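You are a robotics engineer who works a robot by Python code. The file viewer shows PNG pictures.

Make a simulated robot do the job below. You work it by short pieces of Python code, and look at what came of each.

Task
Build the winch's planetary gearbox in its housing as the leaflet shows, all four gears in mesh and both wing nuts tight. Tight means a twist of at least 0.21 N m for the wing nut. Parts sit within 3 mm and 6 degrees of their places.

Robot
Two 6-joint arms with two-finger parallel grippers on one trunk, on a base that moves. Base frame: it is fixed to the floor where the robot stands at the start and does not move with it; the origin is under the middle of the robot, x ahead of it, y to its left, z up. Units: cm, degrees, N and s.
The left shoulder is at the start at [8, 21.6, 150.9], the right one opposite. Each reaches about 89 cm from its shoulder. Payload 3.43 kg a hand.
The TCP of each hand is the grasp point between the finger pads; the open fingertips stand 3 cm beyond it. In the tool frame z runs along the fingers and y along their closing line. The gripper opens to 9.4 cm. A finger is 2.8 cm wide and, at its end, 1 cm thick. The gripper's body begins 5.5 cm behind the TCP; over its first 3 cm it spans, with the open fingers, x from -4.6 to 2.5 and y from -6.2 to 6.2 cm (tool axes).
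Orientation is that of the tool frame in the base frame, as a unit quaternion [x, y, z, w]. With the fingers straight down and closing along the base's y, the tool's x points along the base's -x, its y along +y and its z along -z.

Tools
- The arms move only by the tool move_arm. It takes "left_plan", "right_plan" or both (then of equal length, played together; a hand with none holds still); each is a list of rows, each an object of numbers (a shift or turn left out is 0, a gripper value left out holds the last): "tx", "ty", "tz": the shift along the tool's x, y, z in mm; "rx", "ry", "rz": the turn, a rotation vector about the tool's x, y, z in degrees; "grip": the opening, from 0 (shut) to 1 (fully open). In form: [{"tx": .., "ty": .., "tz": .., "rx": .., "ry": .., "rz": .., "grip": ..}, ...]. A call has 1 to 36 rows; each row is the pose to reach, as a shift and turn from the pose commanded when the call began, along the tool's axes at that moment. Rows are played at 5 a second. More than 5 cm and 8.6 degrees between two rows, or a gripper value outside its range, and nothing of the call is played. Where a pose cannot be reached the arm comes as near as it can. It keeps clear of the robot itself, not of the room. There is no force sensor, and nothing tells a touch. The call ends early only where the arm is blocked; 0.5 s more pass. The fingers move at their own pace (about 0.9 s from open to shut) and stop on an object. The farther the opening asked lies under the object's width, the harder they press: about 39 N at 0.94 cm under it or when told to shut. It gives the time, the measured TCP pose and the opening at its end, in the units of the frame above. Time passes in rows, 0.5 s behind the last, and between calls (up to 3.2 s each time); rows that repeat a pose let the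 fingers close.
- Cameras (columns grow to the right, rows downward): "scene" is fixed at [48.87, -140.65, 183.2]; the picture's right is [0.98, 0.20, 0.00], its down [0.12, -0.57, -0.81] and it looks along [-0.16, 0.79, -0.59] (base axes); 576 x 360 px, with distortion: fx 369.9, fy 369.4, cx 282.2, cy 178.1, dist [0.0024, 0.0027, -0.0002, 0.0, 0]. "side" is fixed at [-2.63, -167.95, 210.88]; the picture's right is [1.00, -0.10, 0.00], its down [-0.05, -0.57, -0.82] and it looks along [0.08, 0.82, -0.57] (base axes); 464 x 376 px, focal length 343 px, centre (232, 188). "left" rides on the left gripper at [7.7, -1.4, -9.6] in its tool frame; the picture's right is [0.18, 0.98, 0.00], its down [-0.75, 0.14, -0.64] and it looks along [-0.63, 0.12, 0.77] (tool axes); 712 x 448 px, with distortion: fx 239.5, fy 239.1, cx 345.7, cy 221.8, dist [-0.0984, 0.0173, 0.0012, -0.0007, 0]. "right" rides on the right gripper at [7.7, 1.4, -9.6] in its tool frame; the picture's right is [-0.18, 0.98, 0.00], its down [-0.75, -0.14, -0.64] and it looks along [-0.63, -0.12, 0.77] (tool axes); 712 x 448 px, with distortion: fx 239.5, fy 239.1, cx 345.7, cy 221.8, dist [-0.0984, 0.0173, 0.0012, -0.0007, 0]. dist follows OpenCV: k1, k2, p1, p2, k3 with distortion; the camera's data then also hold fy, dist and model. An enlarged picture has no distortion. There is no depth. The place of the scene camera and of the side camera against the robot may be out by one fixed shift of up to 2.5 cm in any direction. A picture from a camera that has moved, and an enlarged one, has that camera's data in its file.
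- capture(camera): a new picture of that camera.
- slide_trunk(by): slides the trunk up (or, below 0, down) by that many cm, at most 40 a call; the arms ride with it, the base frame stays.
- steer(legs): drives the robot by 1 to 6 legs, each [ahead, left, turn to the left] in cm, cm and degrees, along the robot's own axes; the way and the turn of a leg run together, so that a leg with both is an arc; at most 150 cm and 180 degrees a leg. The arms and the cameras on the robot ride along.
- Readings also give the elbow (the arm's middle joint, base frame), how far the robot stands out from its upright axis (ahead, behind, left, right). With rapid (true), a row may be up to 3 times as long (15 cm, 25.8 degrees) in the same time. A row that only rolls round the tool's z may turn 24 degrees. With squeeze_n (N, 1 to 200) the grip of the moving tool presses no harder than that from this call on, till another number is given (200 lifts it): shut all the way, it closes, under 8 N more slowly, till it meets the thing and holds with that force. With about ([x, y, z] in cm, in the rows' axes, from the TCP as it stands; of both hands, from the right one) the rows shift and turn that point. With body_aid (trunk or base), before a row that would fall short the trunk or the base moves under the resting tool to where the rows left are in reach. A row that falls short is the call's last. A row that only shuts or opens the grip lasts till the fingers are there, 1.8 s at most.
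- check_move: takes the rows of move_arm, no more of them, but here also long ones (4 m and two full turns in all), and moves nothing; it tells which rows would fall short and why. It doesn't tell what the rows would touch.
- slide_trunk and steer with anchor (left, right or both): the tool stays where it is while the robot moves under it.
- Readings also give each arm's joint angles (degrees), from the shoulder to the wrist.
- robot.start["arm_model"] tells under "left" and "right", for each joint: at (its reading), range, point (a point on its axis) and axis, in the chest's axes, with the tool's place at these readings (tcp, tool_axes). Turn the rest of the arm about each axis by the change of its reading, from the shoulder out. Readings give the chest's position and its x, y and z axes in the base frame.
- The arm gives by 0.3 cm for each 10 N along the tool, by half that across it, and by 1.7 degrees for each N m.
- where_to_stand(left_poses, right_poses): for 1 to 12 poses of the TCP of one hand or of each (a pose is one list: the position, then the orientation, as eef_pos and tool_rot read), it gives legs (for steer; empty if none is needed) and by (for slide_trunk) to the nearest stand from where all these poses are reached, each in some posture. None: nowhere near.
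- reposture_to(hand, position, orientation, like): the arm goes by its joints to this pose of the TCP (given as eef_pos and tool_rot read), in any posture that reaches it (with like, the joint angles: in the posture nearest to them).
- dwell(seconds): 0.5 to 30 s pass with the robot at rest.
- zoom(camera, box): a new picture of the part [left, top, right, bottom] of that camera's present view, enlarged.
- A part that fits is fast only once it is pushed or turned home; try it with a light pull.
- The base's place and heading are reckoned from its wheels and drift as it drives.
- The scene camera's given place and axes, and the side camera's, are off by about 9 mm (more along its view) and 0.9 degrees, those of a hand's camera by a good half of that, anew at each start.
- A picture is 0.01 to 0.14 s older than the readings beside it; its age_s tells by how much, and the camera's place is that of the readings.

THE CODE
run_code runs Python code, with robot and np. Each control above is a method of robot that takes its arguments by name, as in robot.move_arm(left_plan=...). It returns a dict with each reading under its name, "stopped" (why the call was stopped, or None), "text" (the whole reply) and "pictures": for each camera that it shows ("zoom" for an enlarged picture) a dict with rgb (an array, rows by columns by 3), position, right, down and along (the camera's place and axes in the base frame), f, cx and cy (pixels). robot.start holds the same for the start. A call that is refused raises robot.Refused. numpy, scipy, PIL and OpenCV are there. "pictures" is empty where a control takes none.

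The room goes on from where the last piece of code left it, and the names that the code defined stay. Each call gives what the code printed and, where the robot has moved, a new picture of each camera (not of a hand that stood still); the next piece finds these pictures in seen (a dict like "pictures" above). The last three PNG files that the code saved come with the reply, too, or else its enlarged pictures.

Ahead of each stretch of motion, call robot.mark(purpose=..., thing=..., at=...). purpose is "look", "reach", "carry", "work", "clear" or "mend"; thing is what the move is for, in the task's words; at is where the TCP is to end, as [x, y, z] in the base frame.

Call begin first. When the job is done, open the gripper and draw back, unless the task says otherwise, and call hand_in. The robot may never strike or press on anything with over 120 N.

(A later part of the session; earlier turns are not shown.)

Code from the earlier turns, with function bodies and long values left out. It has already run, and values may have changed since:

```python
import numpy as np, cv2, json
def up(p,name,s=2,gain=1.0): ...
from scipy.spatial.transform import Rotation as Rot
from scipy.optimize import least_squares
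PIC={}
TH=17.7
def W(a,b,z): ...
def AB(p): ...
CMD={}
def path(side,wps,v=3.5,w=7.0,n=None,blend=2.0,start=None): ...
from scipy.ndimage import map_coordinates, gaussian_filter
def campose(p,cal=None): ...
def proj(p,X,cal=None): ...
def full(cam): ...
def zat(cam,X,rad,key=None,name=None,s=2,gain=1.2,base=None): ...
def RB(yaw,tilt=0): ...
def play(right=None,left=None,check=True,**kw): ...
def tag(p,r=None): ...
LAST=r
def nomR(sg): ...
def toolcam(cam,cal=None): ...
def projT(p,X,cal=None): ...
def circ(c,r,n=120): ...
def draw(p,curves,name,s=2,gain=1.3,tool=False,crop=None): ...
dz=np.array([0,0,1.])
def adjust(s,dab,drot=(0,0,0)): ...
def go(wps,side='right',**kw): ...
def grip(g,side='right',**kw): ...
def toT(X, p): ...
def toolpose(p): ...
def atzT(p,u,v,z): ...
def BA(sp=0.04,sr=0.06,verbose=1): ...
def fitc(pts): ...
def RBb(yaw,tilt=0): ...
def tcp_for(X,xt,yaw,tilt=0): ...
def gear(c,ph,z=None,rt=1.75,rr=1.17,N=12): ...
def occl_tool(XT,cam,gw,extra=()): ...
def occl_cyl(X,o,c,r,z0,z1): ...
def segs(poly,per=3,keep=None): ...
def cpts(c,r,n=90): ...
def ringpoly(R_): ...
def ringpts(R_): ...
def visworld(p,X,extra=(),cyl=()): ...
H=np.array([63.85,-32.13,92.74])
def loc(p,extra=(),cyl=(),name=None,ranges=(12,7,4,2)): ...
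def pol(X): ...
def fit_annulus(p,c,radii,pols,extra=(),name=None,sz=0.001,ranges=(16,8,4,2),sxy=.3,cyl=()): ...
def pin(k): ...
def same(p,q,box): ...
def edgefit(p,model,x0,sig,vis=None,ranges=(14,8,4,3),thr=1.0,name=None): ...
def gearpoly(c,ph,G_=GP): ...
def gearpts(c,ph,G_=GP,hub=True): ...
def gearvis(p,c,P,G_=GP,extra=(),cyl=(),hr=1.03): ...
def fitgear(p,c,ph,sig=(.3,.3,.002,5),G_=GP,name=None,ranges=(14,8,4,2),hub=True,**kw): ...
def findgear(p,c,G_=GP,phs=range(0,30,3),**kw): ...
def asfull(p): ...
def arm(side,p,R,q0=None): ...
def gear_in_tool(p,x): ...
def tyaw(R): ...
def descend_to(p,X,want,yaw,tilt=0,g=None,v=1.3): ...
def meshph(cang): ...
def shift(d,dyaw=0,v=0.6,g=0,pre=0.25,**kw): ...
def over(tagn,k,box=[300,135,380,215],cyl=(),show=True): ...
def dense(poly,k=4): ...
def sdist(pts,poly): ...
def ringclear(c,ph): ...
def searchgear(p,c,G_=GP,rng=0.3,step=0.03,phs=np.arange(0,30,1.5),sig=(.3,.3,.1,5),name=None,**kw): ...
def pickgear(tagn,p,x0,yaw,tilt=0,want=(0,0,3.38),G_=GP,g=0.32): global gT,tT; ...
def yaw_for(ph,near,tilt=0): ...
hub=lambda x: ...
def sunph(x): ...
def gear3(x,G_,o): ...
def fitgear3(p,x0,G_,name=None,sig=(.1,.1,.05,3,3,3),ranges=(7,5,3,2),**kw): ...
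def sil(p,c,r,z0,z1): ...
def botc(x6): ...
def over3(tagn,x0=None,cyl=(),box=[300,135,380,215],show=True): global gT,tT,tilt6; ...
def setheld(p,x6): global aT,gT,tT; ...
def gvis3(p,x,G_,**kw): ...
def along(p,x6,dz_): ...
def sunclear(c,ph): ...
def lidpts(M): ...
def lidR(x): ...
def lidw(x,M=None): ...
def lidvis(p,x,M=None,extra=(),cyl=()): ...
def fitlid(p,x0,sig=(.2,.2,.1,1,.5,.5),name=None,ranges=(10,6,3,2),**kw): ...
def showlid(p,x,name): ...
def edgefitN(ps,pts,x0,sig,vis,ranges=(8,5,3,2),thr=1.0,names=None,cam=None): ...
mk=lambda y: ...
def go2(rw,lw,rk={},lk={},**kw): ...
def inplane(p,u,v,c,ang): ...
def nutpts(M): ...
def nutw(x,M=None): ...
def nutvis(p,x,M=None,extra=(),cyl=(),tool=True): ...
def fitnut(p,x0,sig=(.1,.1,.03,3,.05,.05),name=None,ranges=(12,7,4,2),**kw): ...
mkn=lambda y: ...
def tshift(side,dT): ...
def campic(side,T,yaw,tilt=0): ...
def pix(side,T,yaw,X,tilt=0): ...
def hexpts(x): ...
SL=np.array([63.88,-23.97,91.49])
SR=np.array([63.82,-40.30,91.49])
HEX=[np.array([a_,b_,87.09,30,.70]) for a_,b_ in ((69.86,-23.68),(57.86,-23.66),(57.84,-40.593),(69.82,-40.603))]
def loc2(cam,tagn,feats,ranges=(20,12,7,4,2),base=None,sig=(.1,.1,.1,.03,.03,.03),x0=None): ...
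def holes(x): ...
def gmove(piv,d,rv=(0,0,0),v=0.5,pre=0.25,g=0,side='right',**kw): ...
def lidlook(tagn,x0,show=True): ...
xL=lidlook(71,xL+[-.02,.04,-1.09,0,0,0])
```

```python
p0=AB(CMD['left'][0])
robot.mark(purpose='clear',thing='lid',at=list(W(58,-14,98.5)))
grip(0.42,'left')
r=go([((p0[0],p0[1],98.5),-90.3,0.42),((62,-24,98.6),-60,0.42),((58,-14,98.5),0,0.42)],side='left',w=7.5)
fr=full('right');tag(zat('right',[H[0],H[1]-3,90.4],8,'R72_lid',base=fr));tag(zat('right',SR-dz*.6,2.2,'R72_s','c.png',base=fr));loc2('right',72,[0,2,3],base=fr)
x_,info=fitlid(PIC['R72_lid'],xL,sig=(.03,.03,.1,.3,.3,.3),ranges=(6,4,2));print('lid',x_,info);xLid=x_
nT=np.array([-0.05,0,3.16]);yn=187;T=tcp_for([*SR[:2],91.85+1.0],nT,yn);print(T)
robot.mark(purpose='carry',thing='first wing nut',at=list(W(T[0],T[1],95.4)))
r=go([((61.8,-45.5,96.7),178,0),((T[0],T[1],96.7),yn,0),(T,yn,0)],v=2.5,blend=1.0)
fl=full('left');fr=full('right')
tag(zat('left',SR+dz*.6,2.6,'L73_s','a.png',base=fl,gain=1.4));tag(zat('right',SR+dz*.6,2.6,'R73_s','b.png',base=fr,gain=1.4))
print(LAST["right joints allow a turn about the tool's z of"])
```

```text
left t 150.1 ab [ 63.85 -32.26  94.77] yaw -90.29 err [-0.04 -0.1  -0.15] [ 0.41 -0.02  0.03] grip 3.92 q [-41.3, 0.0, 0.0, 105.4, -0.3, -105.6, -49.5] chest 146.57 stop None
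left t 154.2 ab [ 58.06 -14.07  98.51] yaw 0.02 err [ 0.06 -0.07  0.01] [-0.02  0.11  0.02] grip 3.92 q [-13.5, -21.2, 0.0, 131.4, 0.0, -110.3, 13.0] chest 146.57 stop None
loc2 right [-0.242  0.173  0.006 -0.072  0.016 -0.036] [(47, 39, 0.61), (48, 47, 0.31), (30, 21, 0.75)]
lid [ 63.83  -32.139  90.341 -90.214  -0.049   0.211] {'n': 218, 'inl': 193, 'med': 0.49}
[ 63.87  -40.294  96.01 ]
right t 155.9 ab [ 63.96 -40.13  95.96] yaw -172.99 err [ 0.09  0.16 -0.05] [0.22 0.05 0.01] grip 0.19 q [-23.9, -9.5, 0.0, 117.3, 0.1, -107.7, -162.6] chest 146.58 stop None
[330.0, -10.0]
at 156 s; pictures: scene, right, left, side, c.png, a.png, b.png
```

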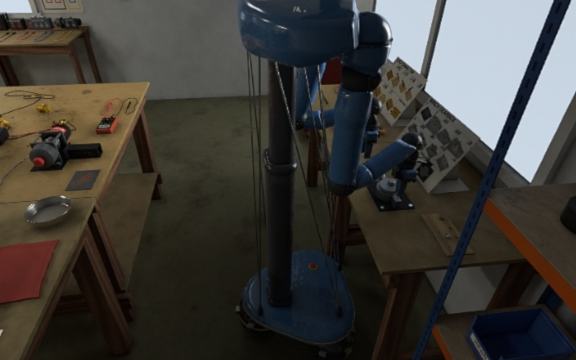

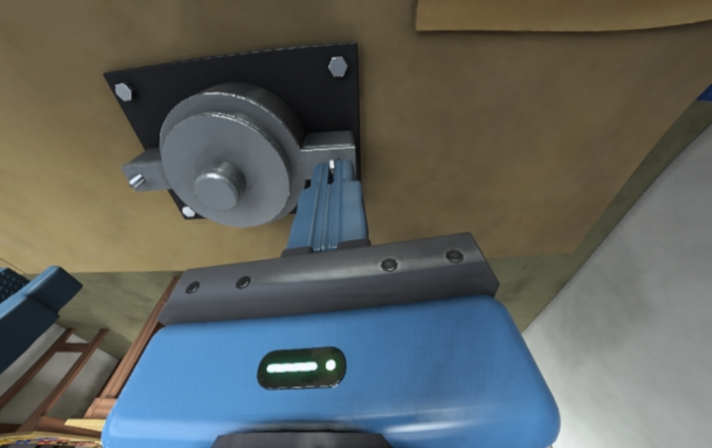

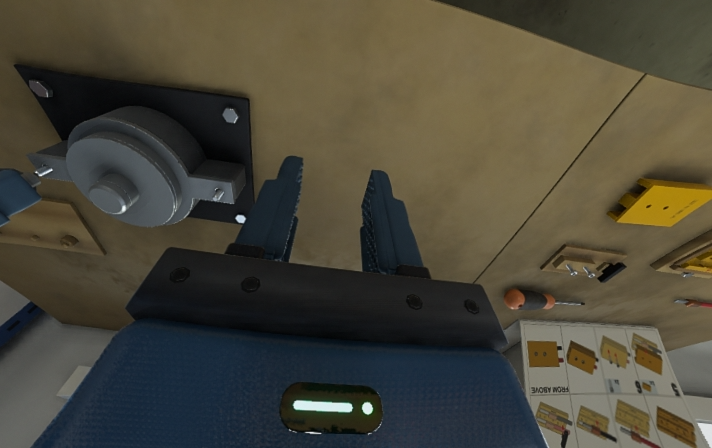

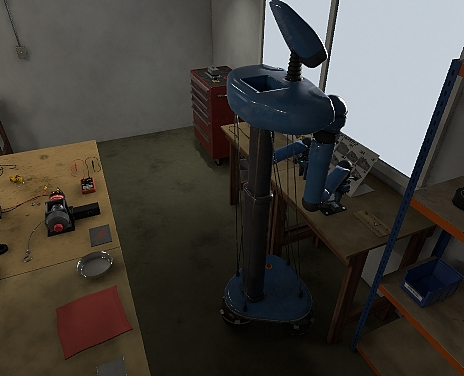

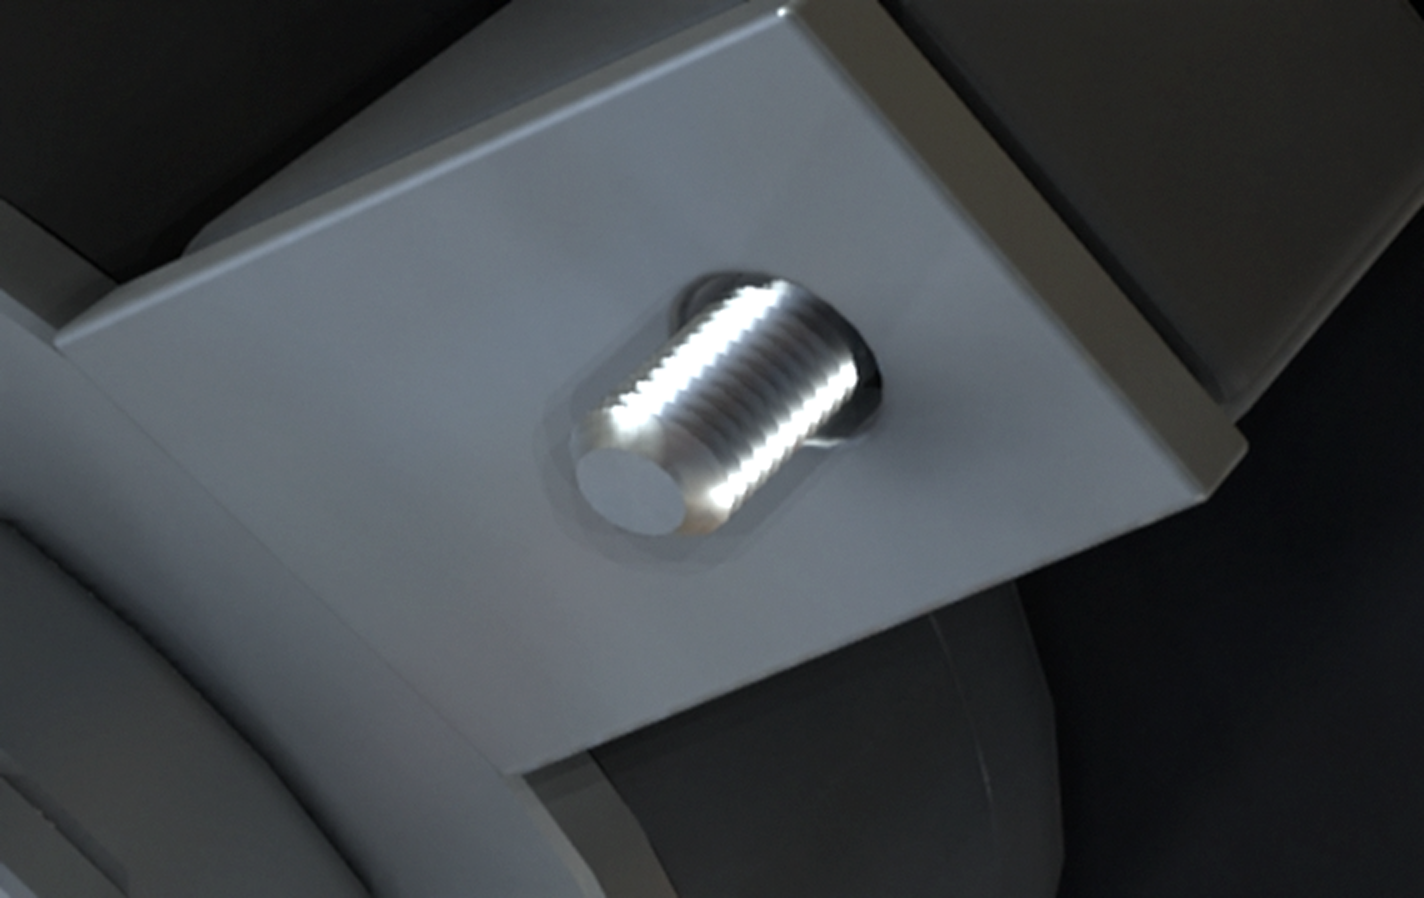

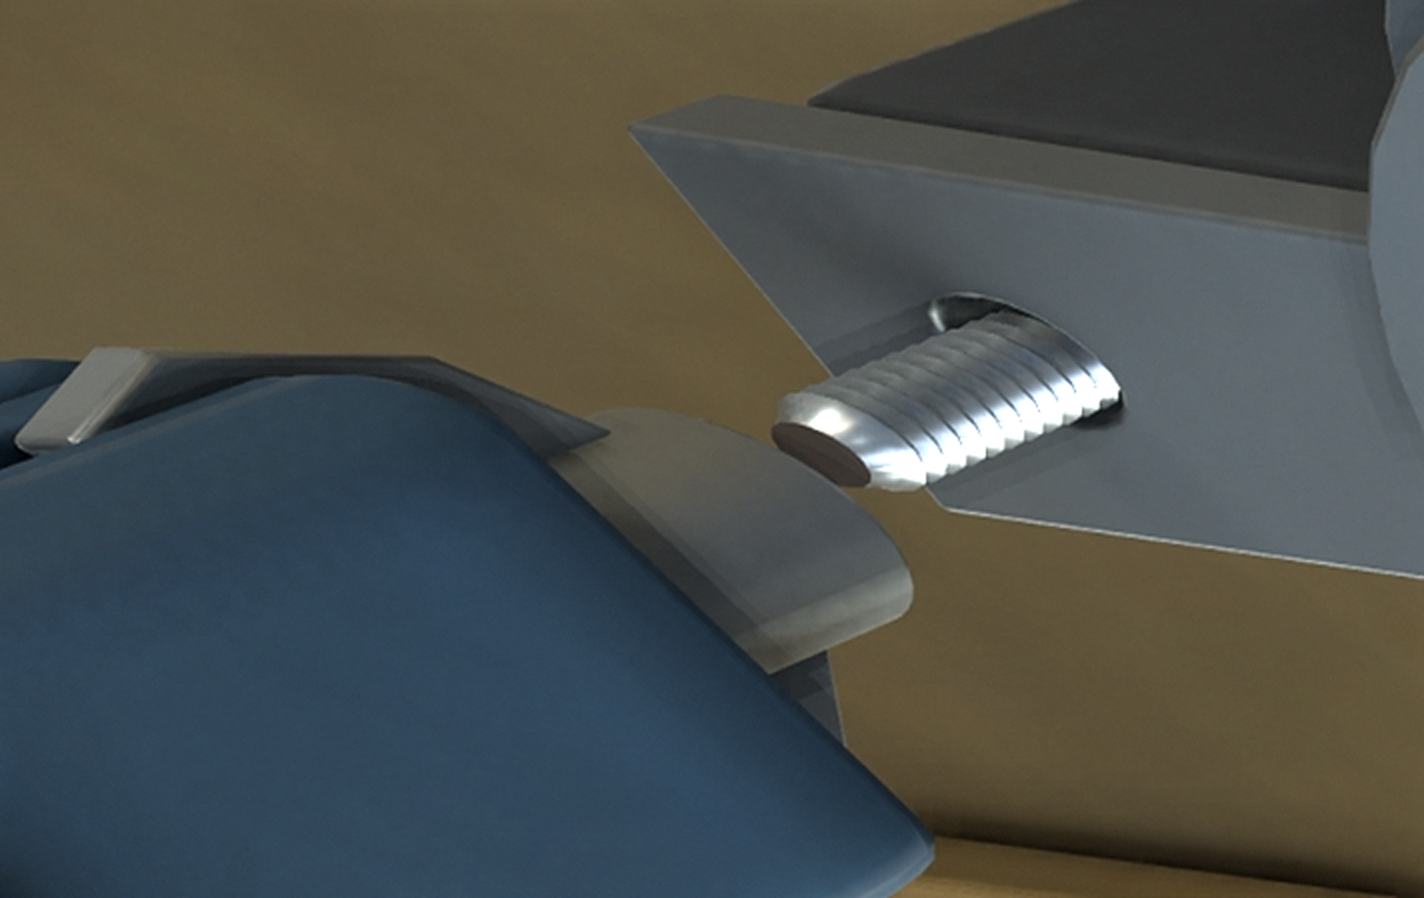

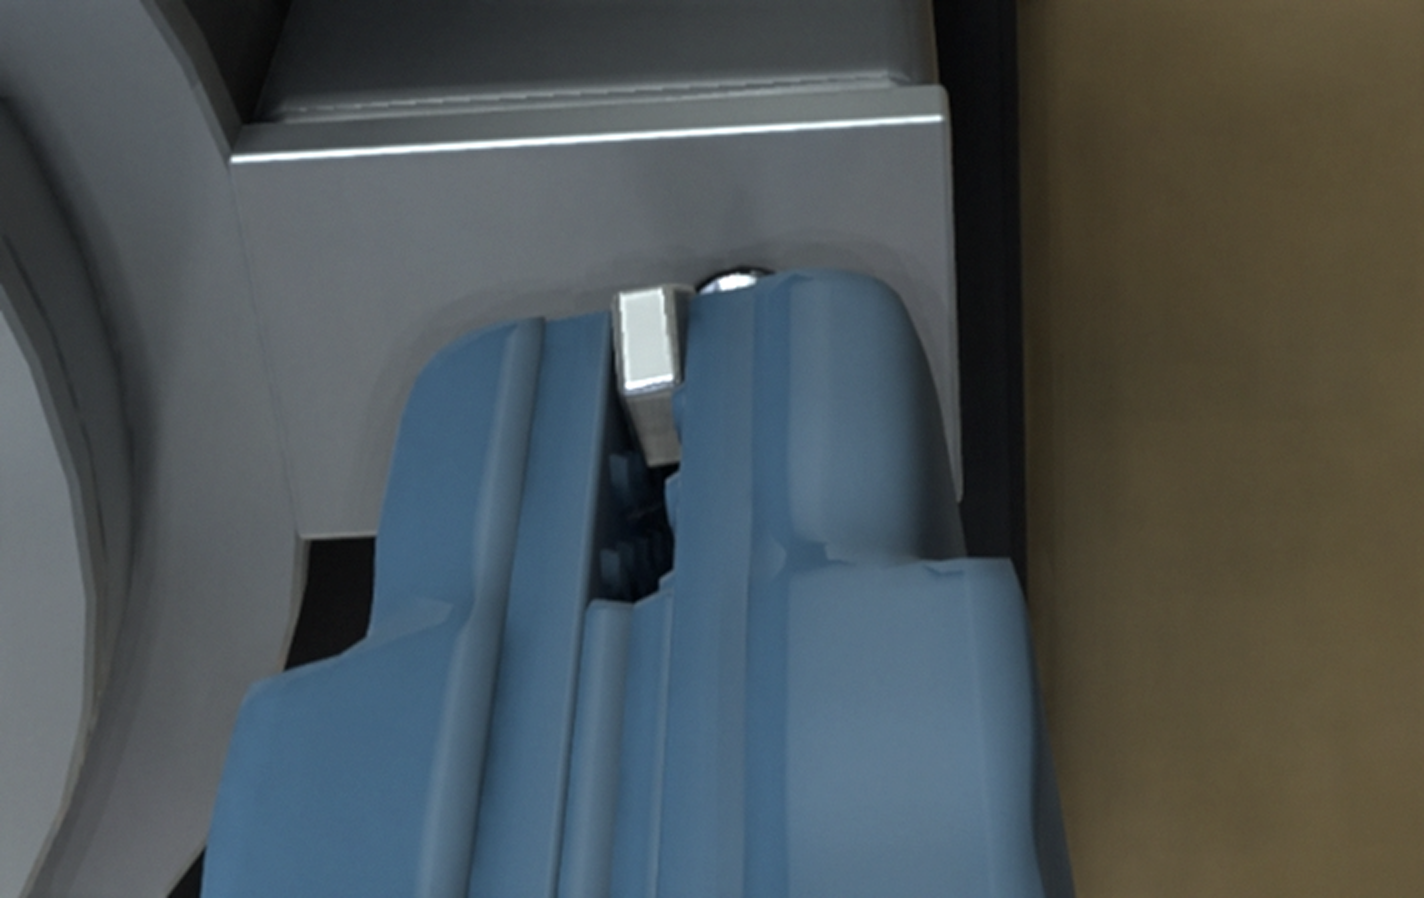

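```python
xLid=np.array([63.83,-32.145,90.345,-90.12,0,0])
def loc3(cam,tagn,base=None,ranges=(20,12,7,4,2),feats=(0,1,2,3,'L','R'),name=None,x0=None,cyl=()):
    base=tag(base or full(cam));o,Rc=campose(base);ps=[];Ps=[];V=[]
    def seen_(X):
        uv=proj(base,X);v=((X-o)@Rc[:,2]>3)&(uv[:,0]>4)&(uv[:,0]<708)&(uv[:,1]>4)&(uv[:,1]<444)&visworld(base,X,(),cyl)
        return v
    for f_ in list(feats)+['lid']:
        if f_=='lid':
            P,T,Gp=lidw(xLid);v=lidvis(base,xLid)&(Gp>0)&seen_(P);c=P[v].mean(0) if v.any() else None;rad=np.abs(P[v]-c).max()*.9 if v.any() else 0
        else:
            c=SL if f_=='L' else SR if f_=='R' else HEX[f_][:3];P,T=cpts(c,.2,24) if f_ in('L','R') else hexpts(HEX[f_]);rad=2.6
            v=seen_(P)&~occl_cyl(P,o,H,5.7,86,90.4)&~occl_cyl(P,o,H,4.7,90,91.8)&~occl_cyl(P,o,H,1.6,91,93.9)
        if v.sum()<20: continue
        p=tag(zat(cam,c,rad,'%s%s_B%s'%(cam[0].upper(),tagn,f_),base=base));p['_i']=len(ps);p['_f']=f_;ps.append(p);Ps.append((P[v],T[v]))
    P=np.vstack([a for a,_ in Ps]);T=np.vstack([a for _,a in Ps]);idx=np.concatenate([[i]*len(a) for i,(a,_) in enumerate(Ps)])
    x,info=edgefitN(ps,lambda x:(P,T),np.zeros(6) if x0 is None else x0,(.1,.1,.1,.03,.03,.03),lambda p,x:idx==p['_i'],ranges=ranges,cam=lambda i,p,x:dict(p,dp=x[:3],dr=x[3:]),names=[None]*(len(ps)-1)+[name])
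    for o_ in PIC.values():
        if o_.get('cam')==cam and o_.get('t')==ps[0]['t']: o_['dp']=x[:3];o_['dr']=x[3:]
    print('loc3',cam,x,[(p['_f'],i) for p,i in zip(ps,info)]);return x
loc3('left',73,fl);loc3('right',73,fr,feats=(0,1,3,'L'),name='b.png')
p=PIC['R73_s'];l=PIC['L73_s'];P,R=toolpose(p);print('true-cmd',P-AB(CMD['right'][0]),'tool z',R[:,2])
def nutcurves(c,yaw,tl=(0,0),p=None):
    R=lidR([0,0,0,yaw,*tl]);w=np.array([[.65,0,-.7],[1.3,0,-.2],[1.6,0,.33],[1.34,0,.8],[.9,0,.8],[.58,0,0]]);out=[circ([0,0,-1],.65),circ([0,0,0],.65)]
    for s in (1,-1):
        for t in (.15,-.15): out.append(w*[s,1,1]+[0,t,0])
    return [a@R.T+c for a in out]
c=P+R@nT;print('nut',c,'offset',SR[:2]-c[:2])
draw(l,nutcurves(c,187)+[circ(SR,.2)],'a.png',gain=1.4);draw(p,nutcurves(c,187)+[circ(SR*[1,1,0]+90.345*dz,.3)],'c.png',gain=1.4)
```

```text
loc3 left [-0.076 -0.109  0.035  0.006 -0.005 -0.082] [(1, (46, 42, 0.37)), (2, (48, 47, 0.33)), ('L', (20, 7, 1.37)), ('R', (13, 7, 0.95)), ('lid', (199, 165, 0.5))]
loc3 right [-0.167  0.128 -0.069 -0.045  0.005  0.032] [(0, (48, 44, 0.38)), (1, (34, 19, 0.8)), (3, (48, 39, 0.61)), ('L', (21, 16, 0.74)), ('lid', (169, 150, 0.26))]
true-cmd [ 0.016  0.069 -0.022] tool z [ 0.002  0.002 -1.   ]
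nut [ 63.842 -40.224  92.828] offset [-0.022 -0.076]
at 156 s; pictures: b.png, a.png, c.png
```

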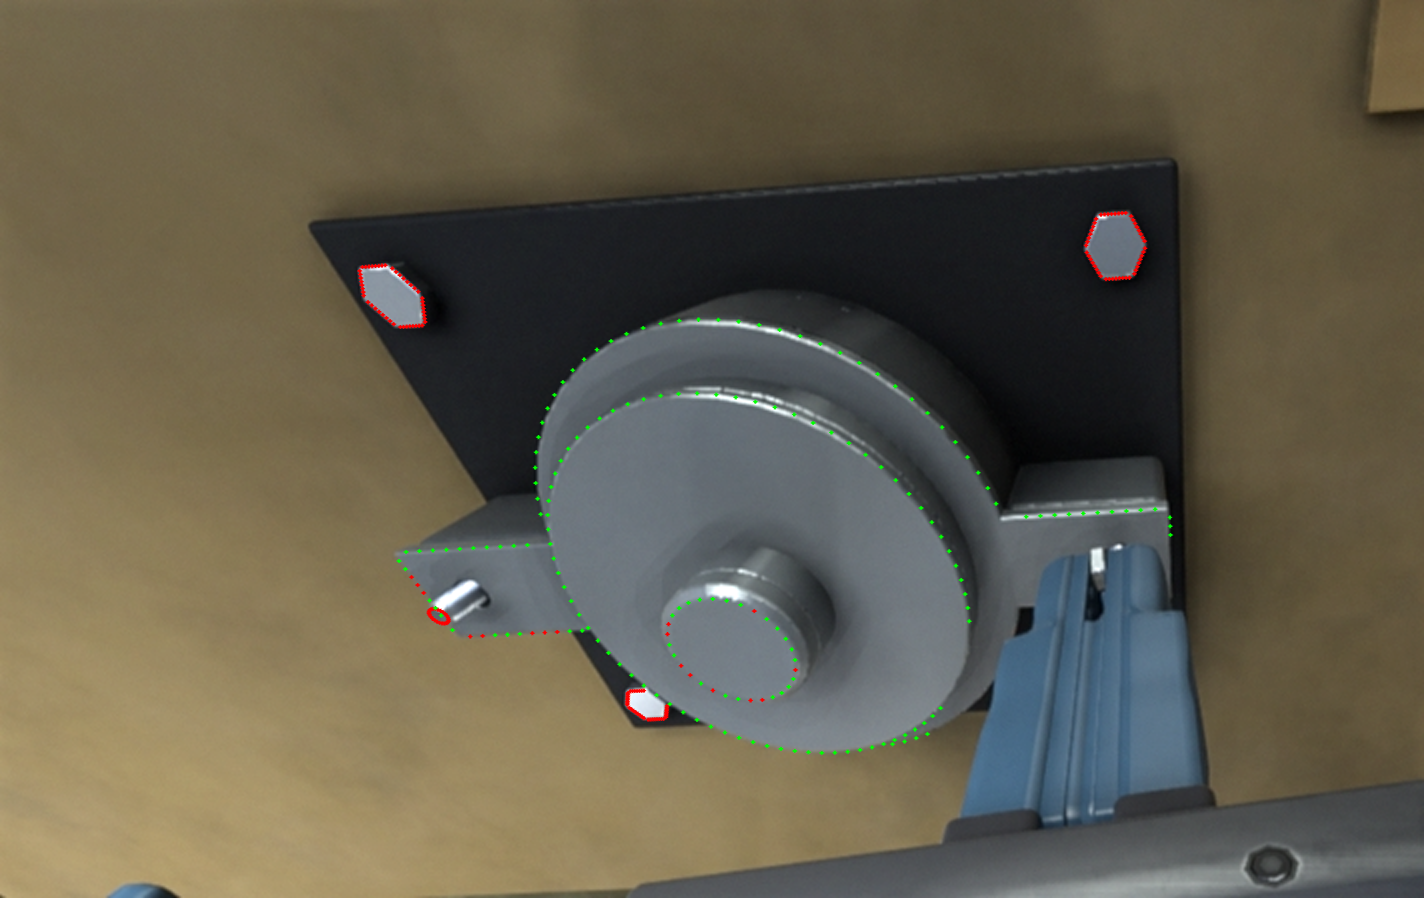

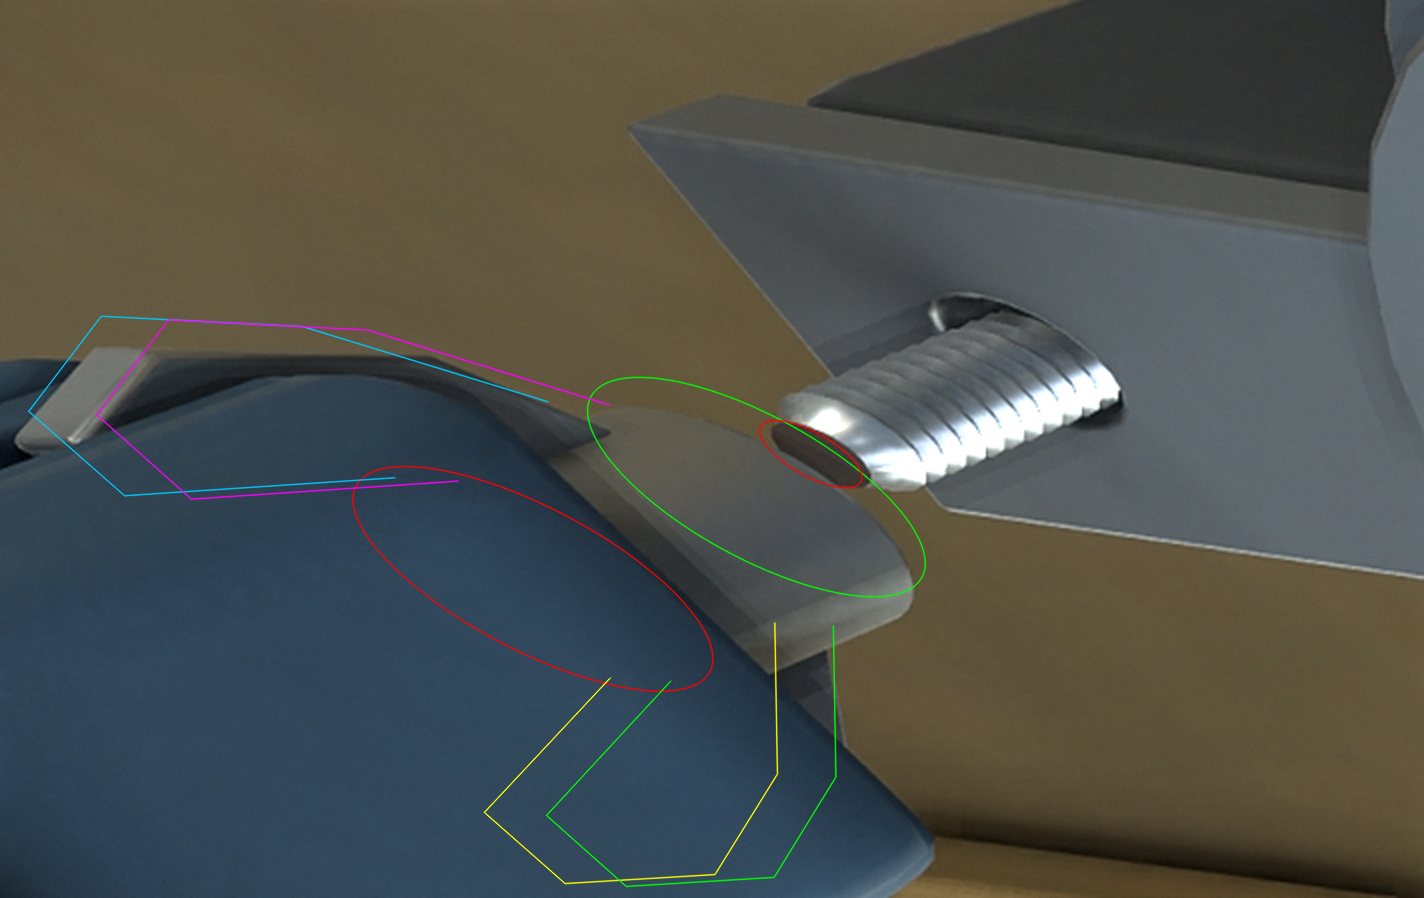

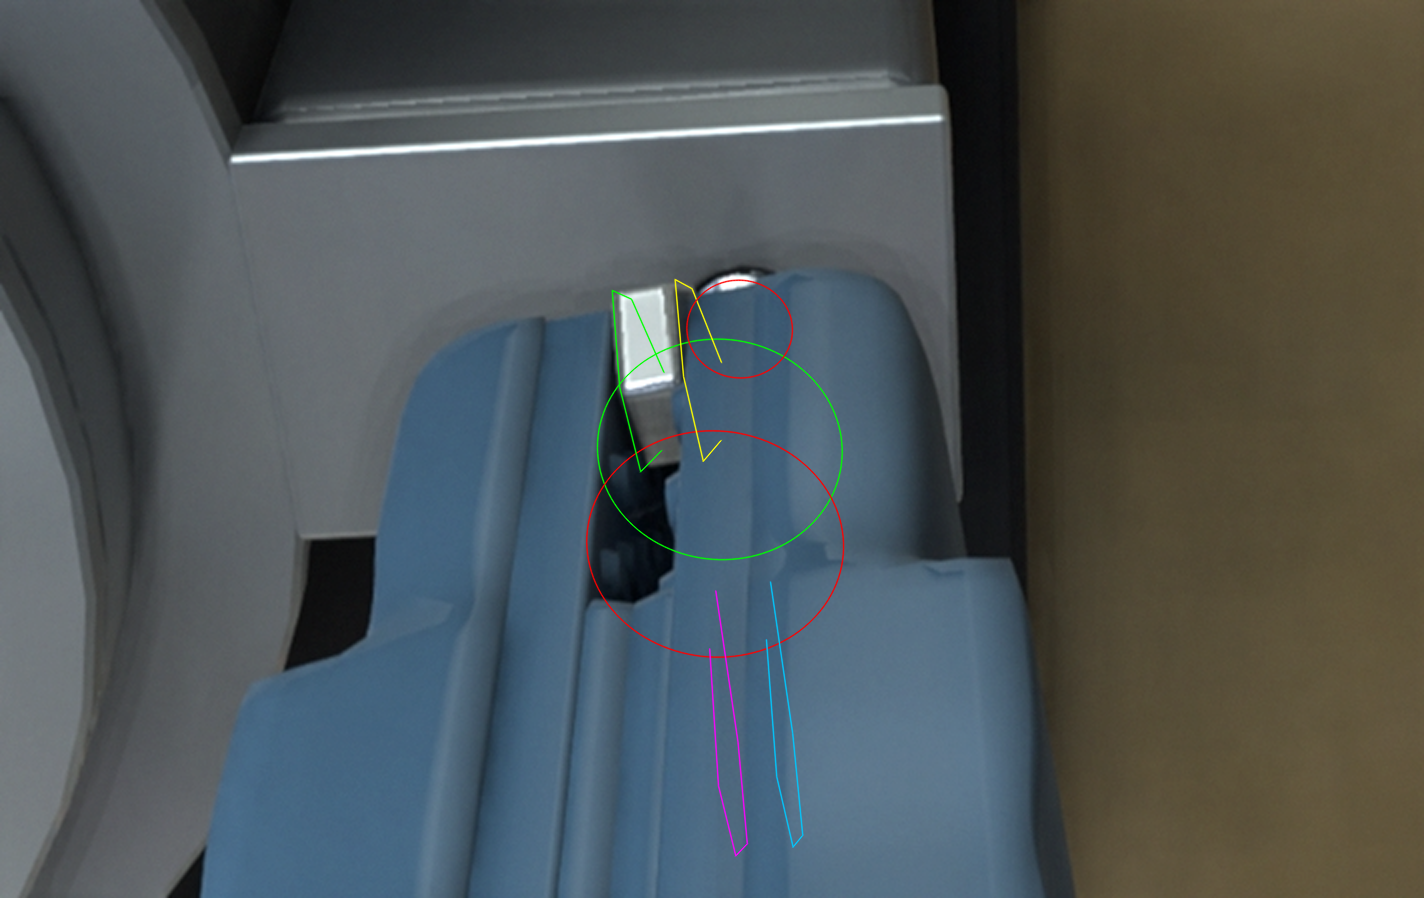

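```python
def rel(p,uv,ref,refuv):
    """bench displacement directions"""
    return None
# pixel Jacobian in the left picture and residuals of picked points
R0=lidR([0,0,0,187,0,0]);J=np.stack([(proj(l,c+e_*.1)-proj(l,c))*20 for e_ in np.eye(3)],1);print('left px/cm',J)
Jr=np.stack([(proj(p,c+[1.5,0,.5]+e_*.1)-proj(p,c+[1.5,0,.5]))*20 for e_ in np.eye(3)],1);print('right px/cm',Jr)
print('stud tip seen',(821,454),'model',proj(l,SR)*2+.5)
ptsL=[((1.6,.15,.33),(93,348)),((1.6,-.15,.33),(160,352)),((1.34,.15,.8),(15,440)),((1.34,-.15,.8),(80,447))]
ptsR=[((-1.6,-.15,.33),(613,292)),((-1.6,.15,.33),(677,284)),((-1.34,-.15,.8),(621,392)),((-1.34,.15,.8),(683,383)),((-.9,0,.8),(676,463))]
arc=np.array([(640,408),(720,424),(800,462),(860,505),(900,550),(914,590),(905,610)])
def resid(x,pr=(.3,.3,.3,1,3,3)):
    R_=lidR(x);out=[]
    for X,uv in ptsL: out+=list(proj(l,x[:3]+R_@X)*2+.5+dl-uv)
    for X,uv in ptsR: out+=list(proj(p,x[:3]+R_@X)*2+.5-uv)
    cc=proj(l,circ([0,0,-.98],.64,400)@R_.T+x[:3])*2+.5+dl
    out+=[np.linalg.norm(cc-a,axis=1).min() for a in arc]
    return np.r_[np.array(out)/3,(x-np.r_[c,187,0,0])/pr]
dl=np.array([821,454])-(proj(l,SR)*2+.5)
s=least_squares(resid,np.r_[c+[.12,0,0],187,0,0]);print(s.x,(s.fun*3).round(1));xN=s.x;print('in tool',toT(xN[:3],p),'bottom',xN[:3]+lidR(xN)@[0,0,-1])
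fb=[np.array([[sx*1.37,sy*y_,z_] for sx,z_ in ((1,0),(1,3),(-1,3),(-1,0))])@R.T+P for sy in (-1,) for y_ in (.2,1.1)]
draw(l,nutcurves(xN[:3],xN[3],xN[4:])+fb,'a.png',gain=1.4)
```

```text
left px/cm [[ 157.106  227.409 -233.927]
 [ 169.211   31.427   96.423]]
right px/cm [[ -19.204 -215.126   -6.954]
 [-201.13    12.217   96.941]]
stud tip seen (821, 454) model [810.554 453.88 ]
[ 63.893 -40.179  92.991 185.346   2.221   0.719] [-0.4 -4.6 -1.2 -2.1  0.  -0.5  2.  -1.1 -1.7 -0.5 -1.6 -3.   0.2 -3.4  3.1 -4.9 -4.6  6.6  3.3  1.   3.2  3.7  2.   0.7  0.9  0.5  0.5  1.6 -5.
  2.2  0.7]
in tool [ 0.007 -0.039  2.997] bottom [ 63.881 -40.14   91.992]
at 156 s; pictures: a.png
```

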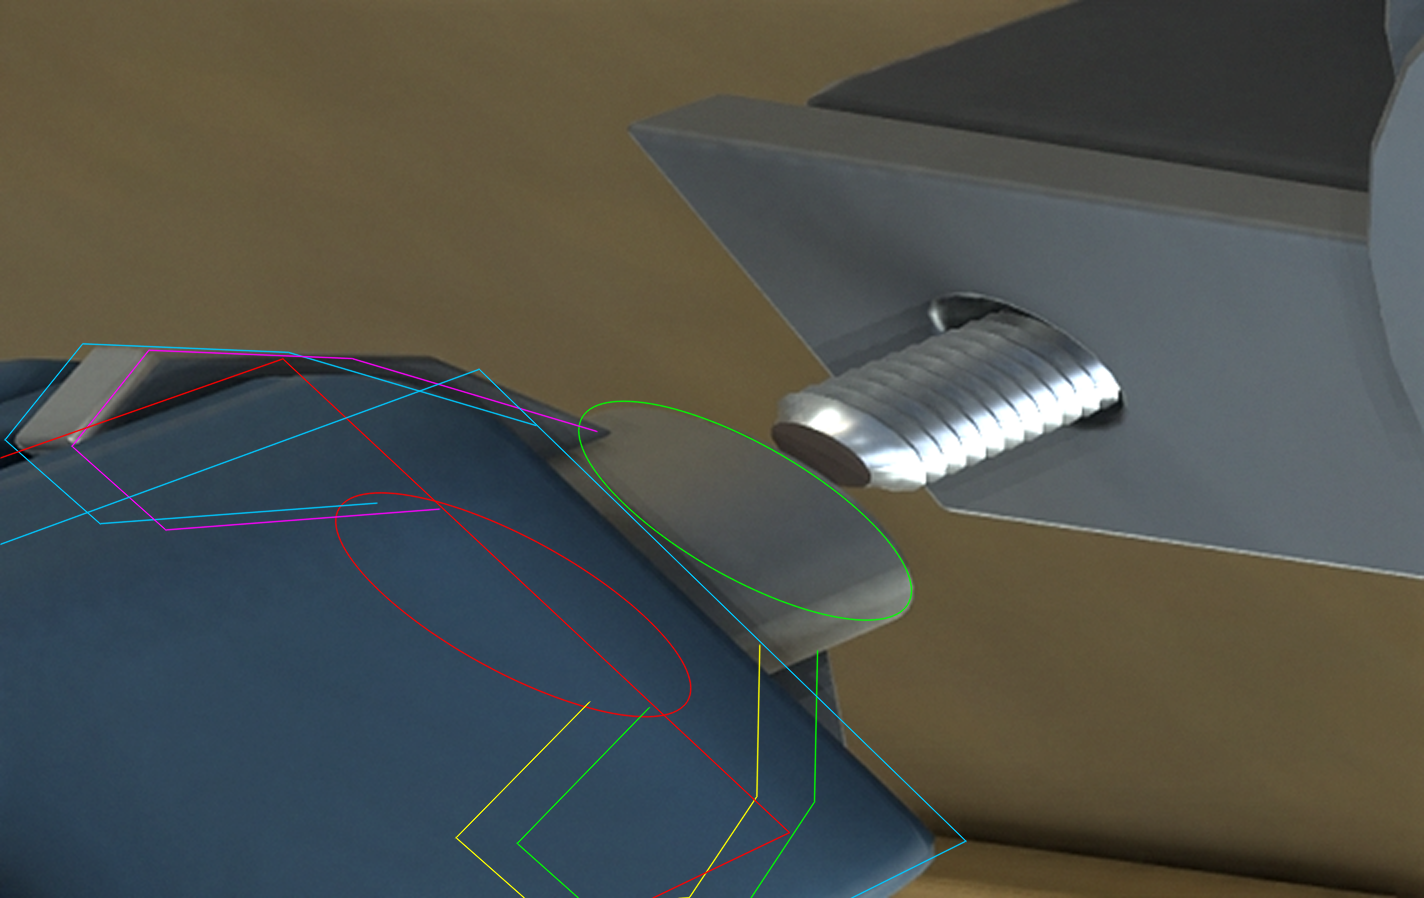

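```python
gmove(xN[:3],[-0.035,-0.10,-0.75],pre=0.1,v=0.35)
def nutlook(tagn,S_,zoff=.4,feats=(0,1,2,3),show=True):
    fl=full('left');fr=full('right')
    l=tag(zat('left',S_+dz*zoff,2.6,'L%s_s'%tagn,base=fl));p=tag(zat('right',S_+dz*zoff,2.6,'R%s_s'%tagn,base=fr))
    loc3('right',tagn,fr,feats=feats)
    P,R=toolpose(p);print('tool',P,'true-cmd',P-AB(CMD['right'][0]),'yaw',np.degrees(np.arctan2(-R[1,0],-R[0,0])).round(2))
    if show: up(l,'a.png',2,1.4);up(p,'c.png',2,1.4)
    return l,p
l,p=nutlook(74,SR,.6)
```

```text
right t 156.9 ab [ 63.88 -40.44  95.27] yaw -172.99 err [ 0.05 -0.04  0.01] [ 0.14 -0.09  0.01] grip 0.19 q [-23.8, -9.9, 0.0, 116.4, 0.1, -106.2, -162.8] chest 146.57 stop None
loc3 right [-0.135  0.131  0.001 -0.026 -0.01   0.019] [(0, (46, 26, 0.76)), (1, (29, 29, 0.32)), (3, (48, 26, 0.67)), ('lid', (171, 155, 0.26))]
tool [ 63.799 -40.373  95.227] true-cmd [-0.036  0.02  -0.033] yaw -172.96
at 157 s; pictures: scene, right, side, a.png, c.png
```

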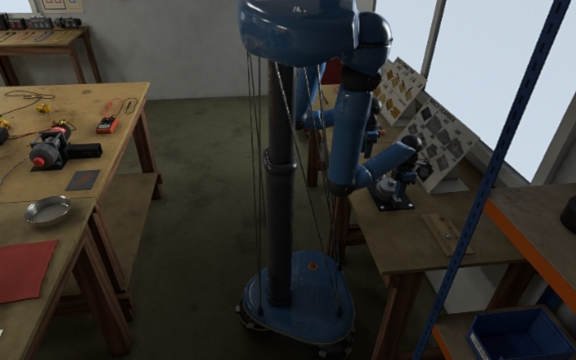

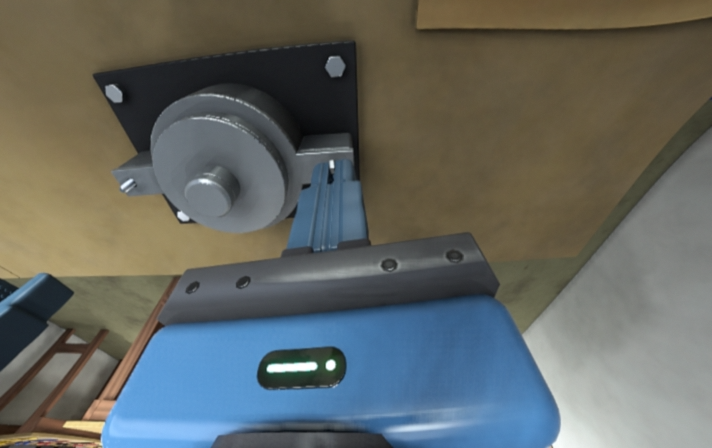

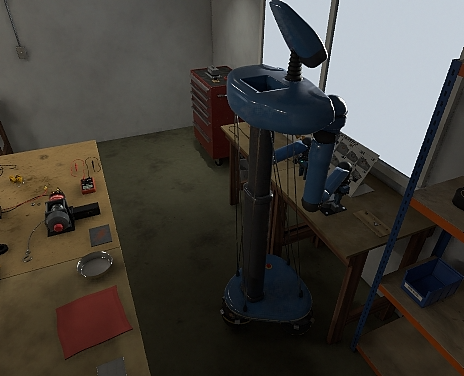

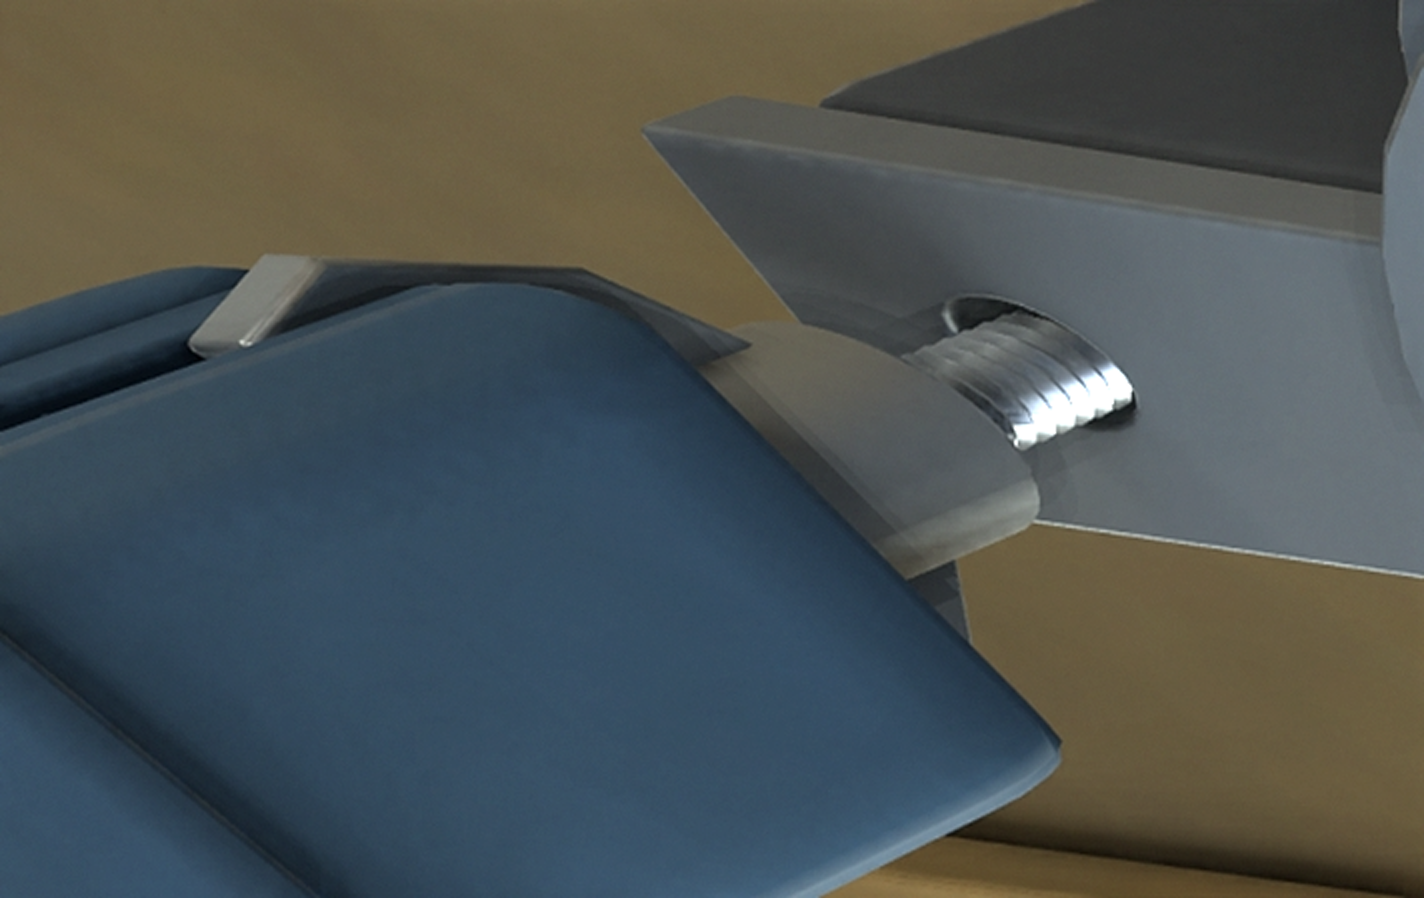

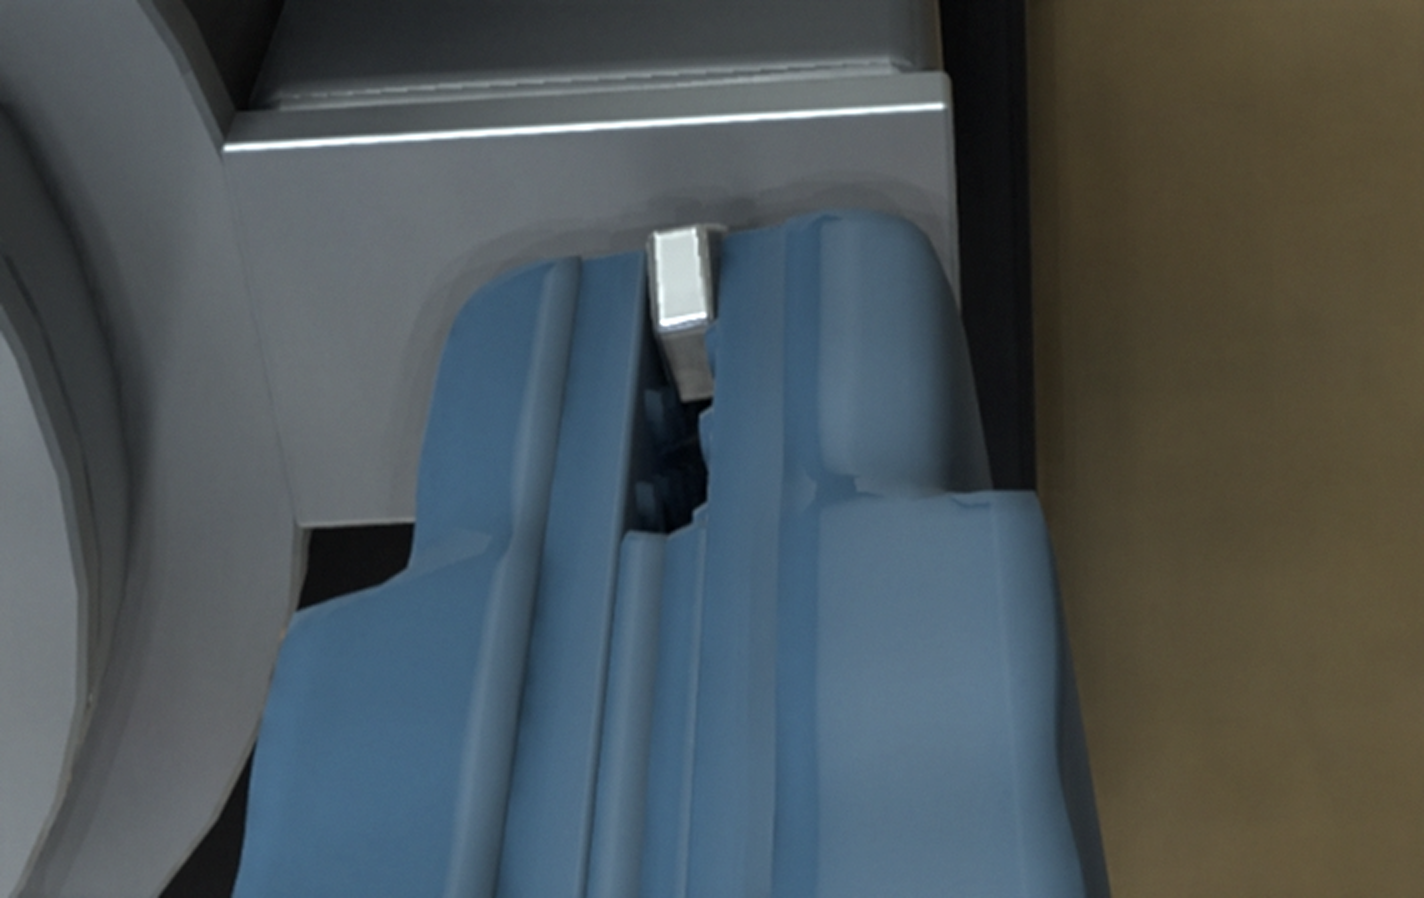

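```python
def hubbottom(l,S_,z0,name=None,span=75,rng=.5):
    """height of the nut's lower rim from the left camera, and its offset across the view"""
    o,_=campose(l);d=o[:2]-S_[:2];an=np.arctan2(d[1],d[0]);nn=np.array([-np.sin(an),np.cos(an),0]);t=an+np.radians(np.linspace(-span,span,50))
    U=np.stack([np.cos(t),np.sin(t),0*t],-1);T=np.stack([-np.sin(t),np.cos(t),0*t],-1)
    f_=lambda x:(np.r_[S_[:2],x[0]]+nn*x[1]+.645*U,T)
    G=np.log(gaussian_filter(l['rgb'].astype(np.float32).mean(2),1.3)+12)*60;gy,gx=np.gradient(G);best=(-1,)
    for z in np.arange(z0-rng,z0+rng,.01):
        for s in np.arange(-.12,.121,.015):
            P,_=f_([z,s]);uv=proj(l,P);tt=proj(l,P+.005*T)-uv;tt/=np.linalg.norm(tt,axis=1)[:,None]
            sc=np.minimum(np.abs(map_coordinates(gx,[uv[:,1],uv[:,0]],order=1)*tt[:,1]-map_coordinates(gy,[uv[:,1],uv[:,0]],order=1)*tt[:,0]),2.5).mean()
            if sc>best[0]: best=(sc,z,s)
    x,info=edgefitN([l],f_,best[1:],[.05,.05],lambda p,x:np.ones(50,bool),ranges=(3,2),names=[name]);print('hub bottom z',x[0].round(3),'across',x[1].round(3),nn.round(2),info);return x
loc3('left',74,feats=(1,2))
hubbottom(PIC['L74_s'],SR,91.15,'a.png')
def rollrows(ang,d=(0,0,0),g=None,step=23.0,ease=True):
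    """turn by ang about the tool's z (positive: clockwise from above) with a bench shift d spread over it"""
    p0,R0=CMD['right'];n=int(np.ceil(abs(ang)/step));w=np.ones(n)
    if ease: w=np.r_[.5,np.ones(max(n-1,0)),.5]
    u=np.cumsum(w)/w.sum();dT=R0.T@(W(*(AB(p0)+d))-p0)*10
    rows=[dict(tx=float(dT[0]*s),ty=float(dT[1]*s),tz=float(dT[2]*s),rz=float(ang*s),**({} if g is None else {'grip':float(g)})) for s in u]
    return rows,[p0+R0@dT/10,R0@Rot.from_euler('z',ang,degrees=True).as_matrix()]
rows,end=rollrows(324,(0.02,0.04,-0.3),0)
print(len(rows),robot.check_move(right_plan=rows)['text'])
```

```text
loc3 left [-0.091 -0.117  0.02  -0.022  0.008 -0.074] [(1, (46, 37, 0.51)), (2, (48, 44, 0.25)), ('lid', (197, 174, 0.49))]
hub bottom z 91.195 across 0.008 [-0.88 -0.47  0.  ] [(46, 35, 0.3)]
16 every row is in reach
at 157 s; pictures: scene, side, a.png
```

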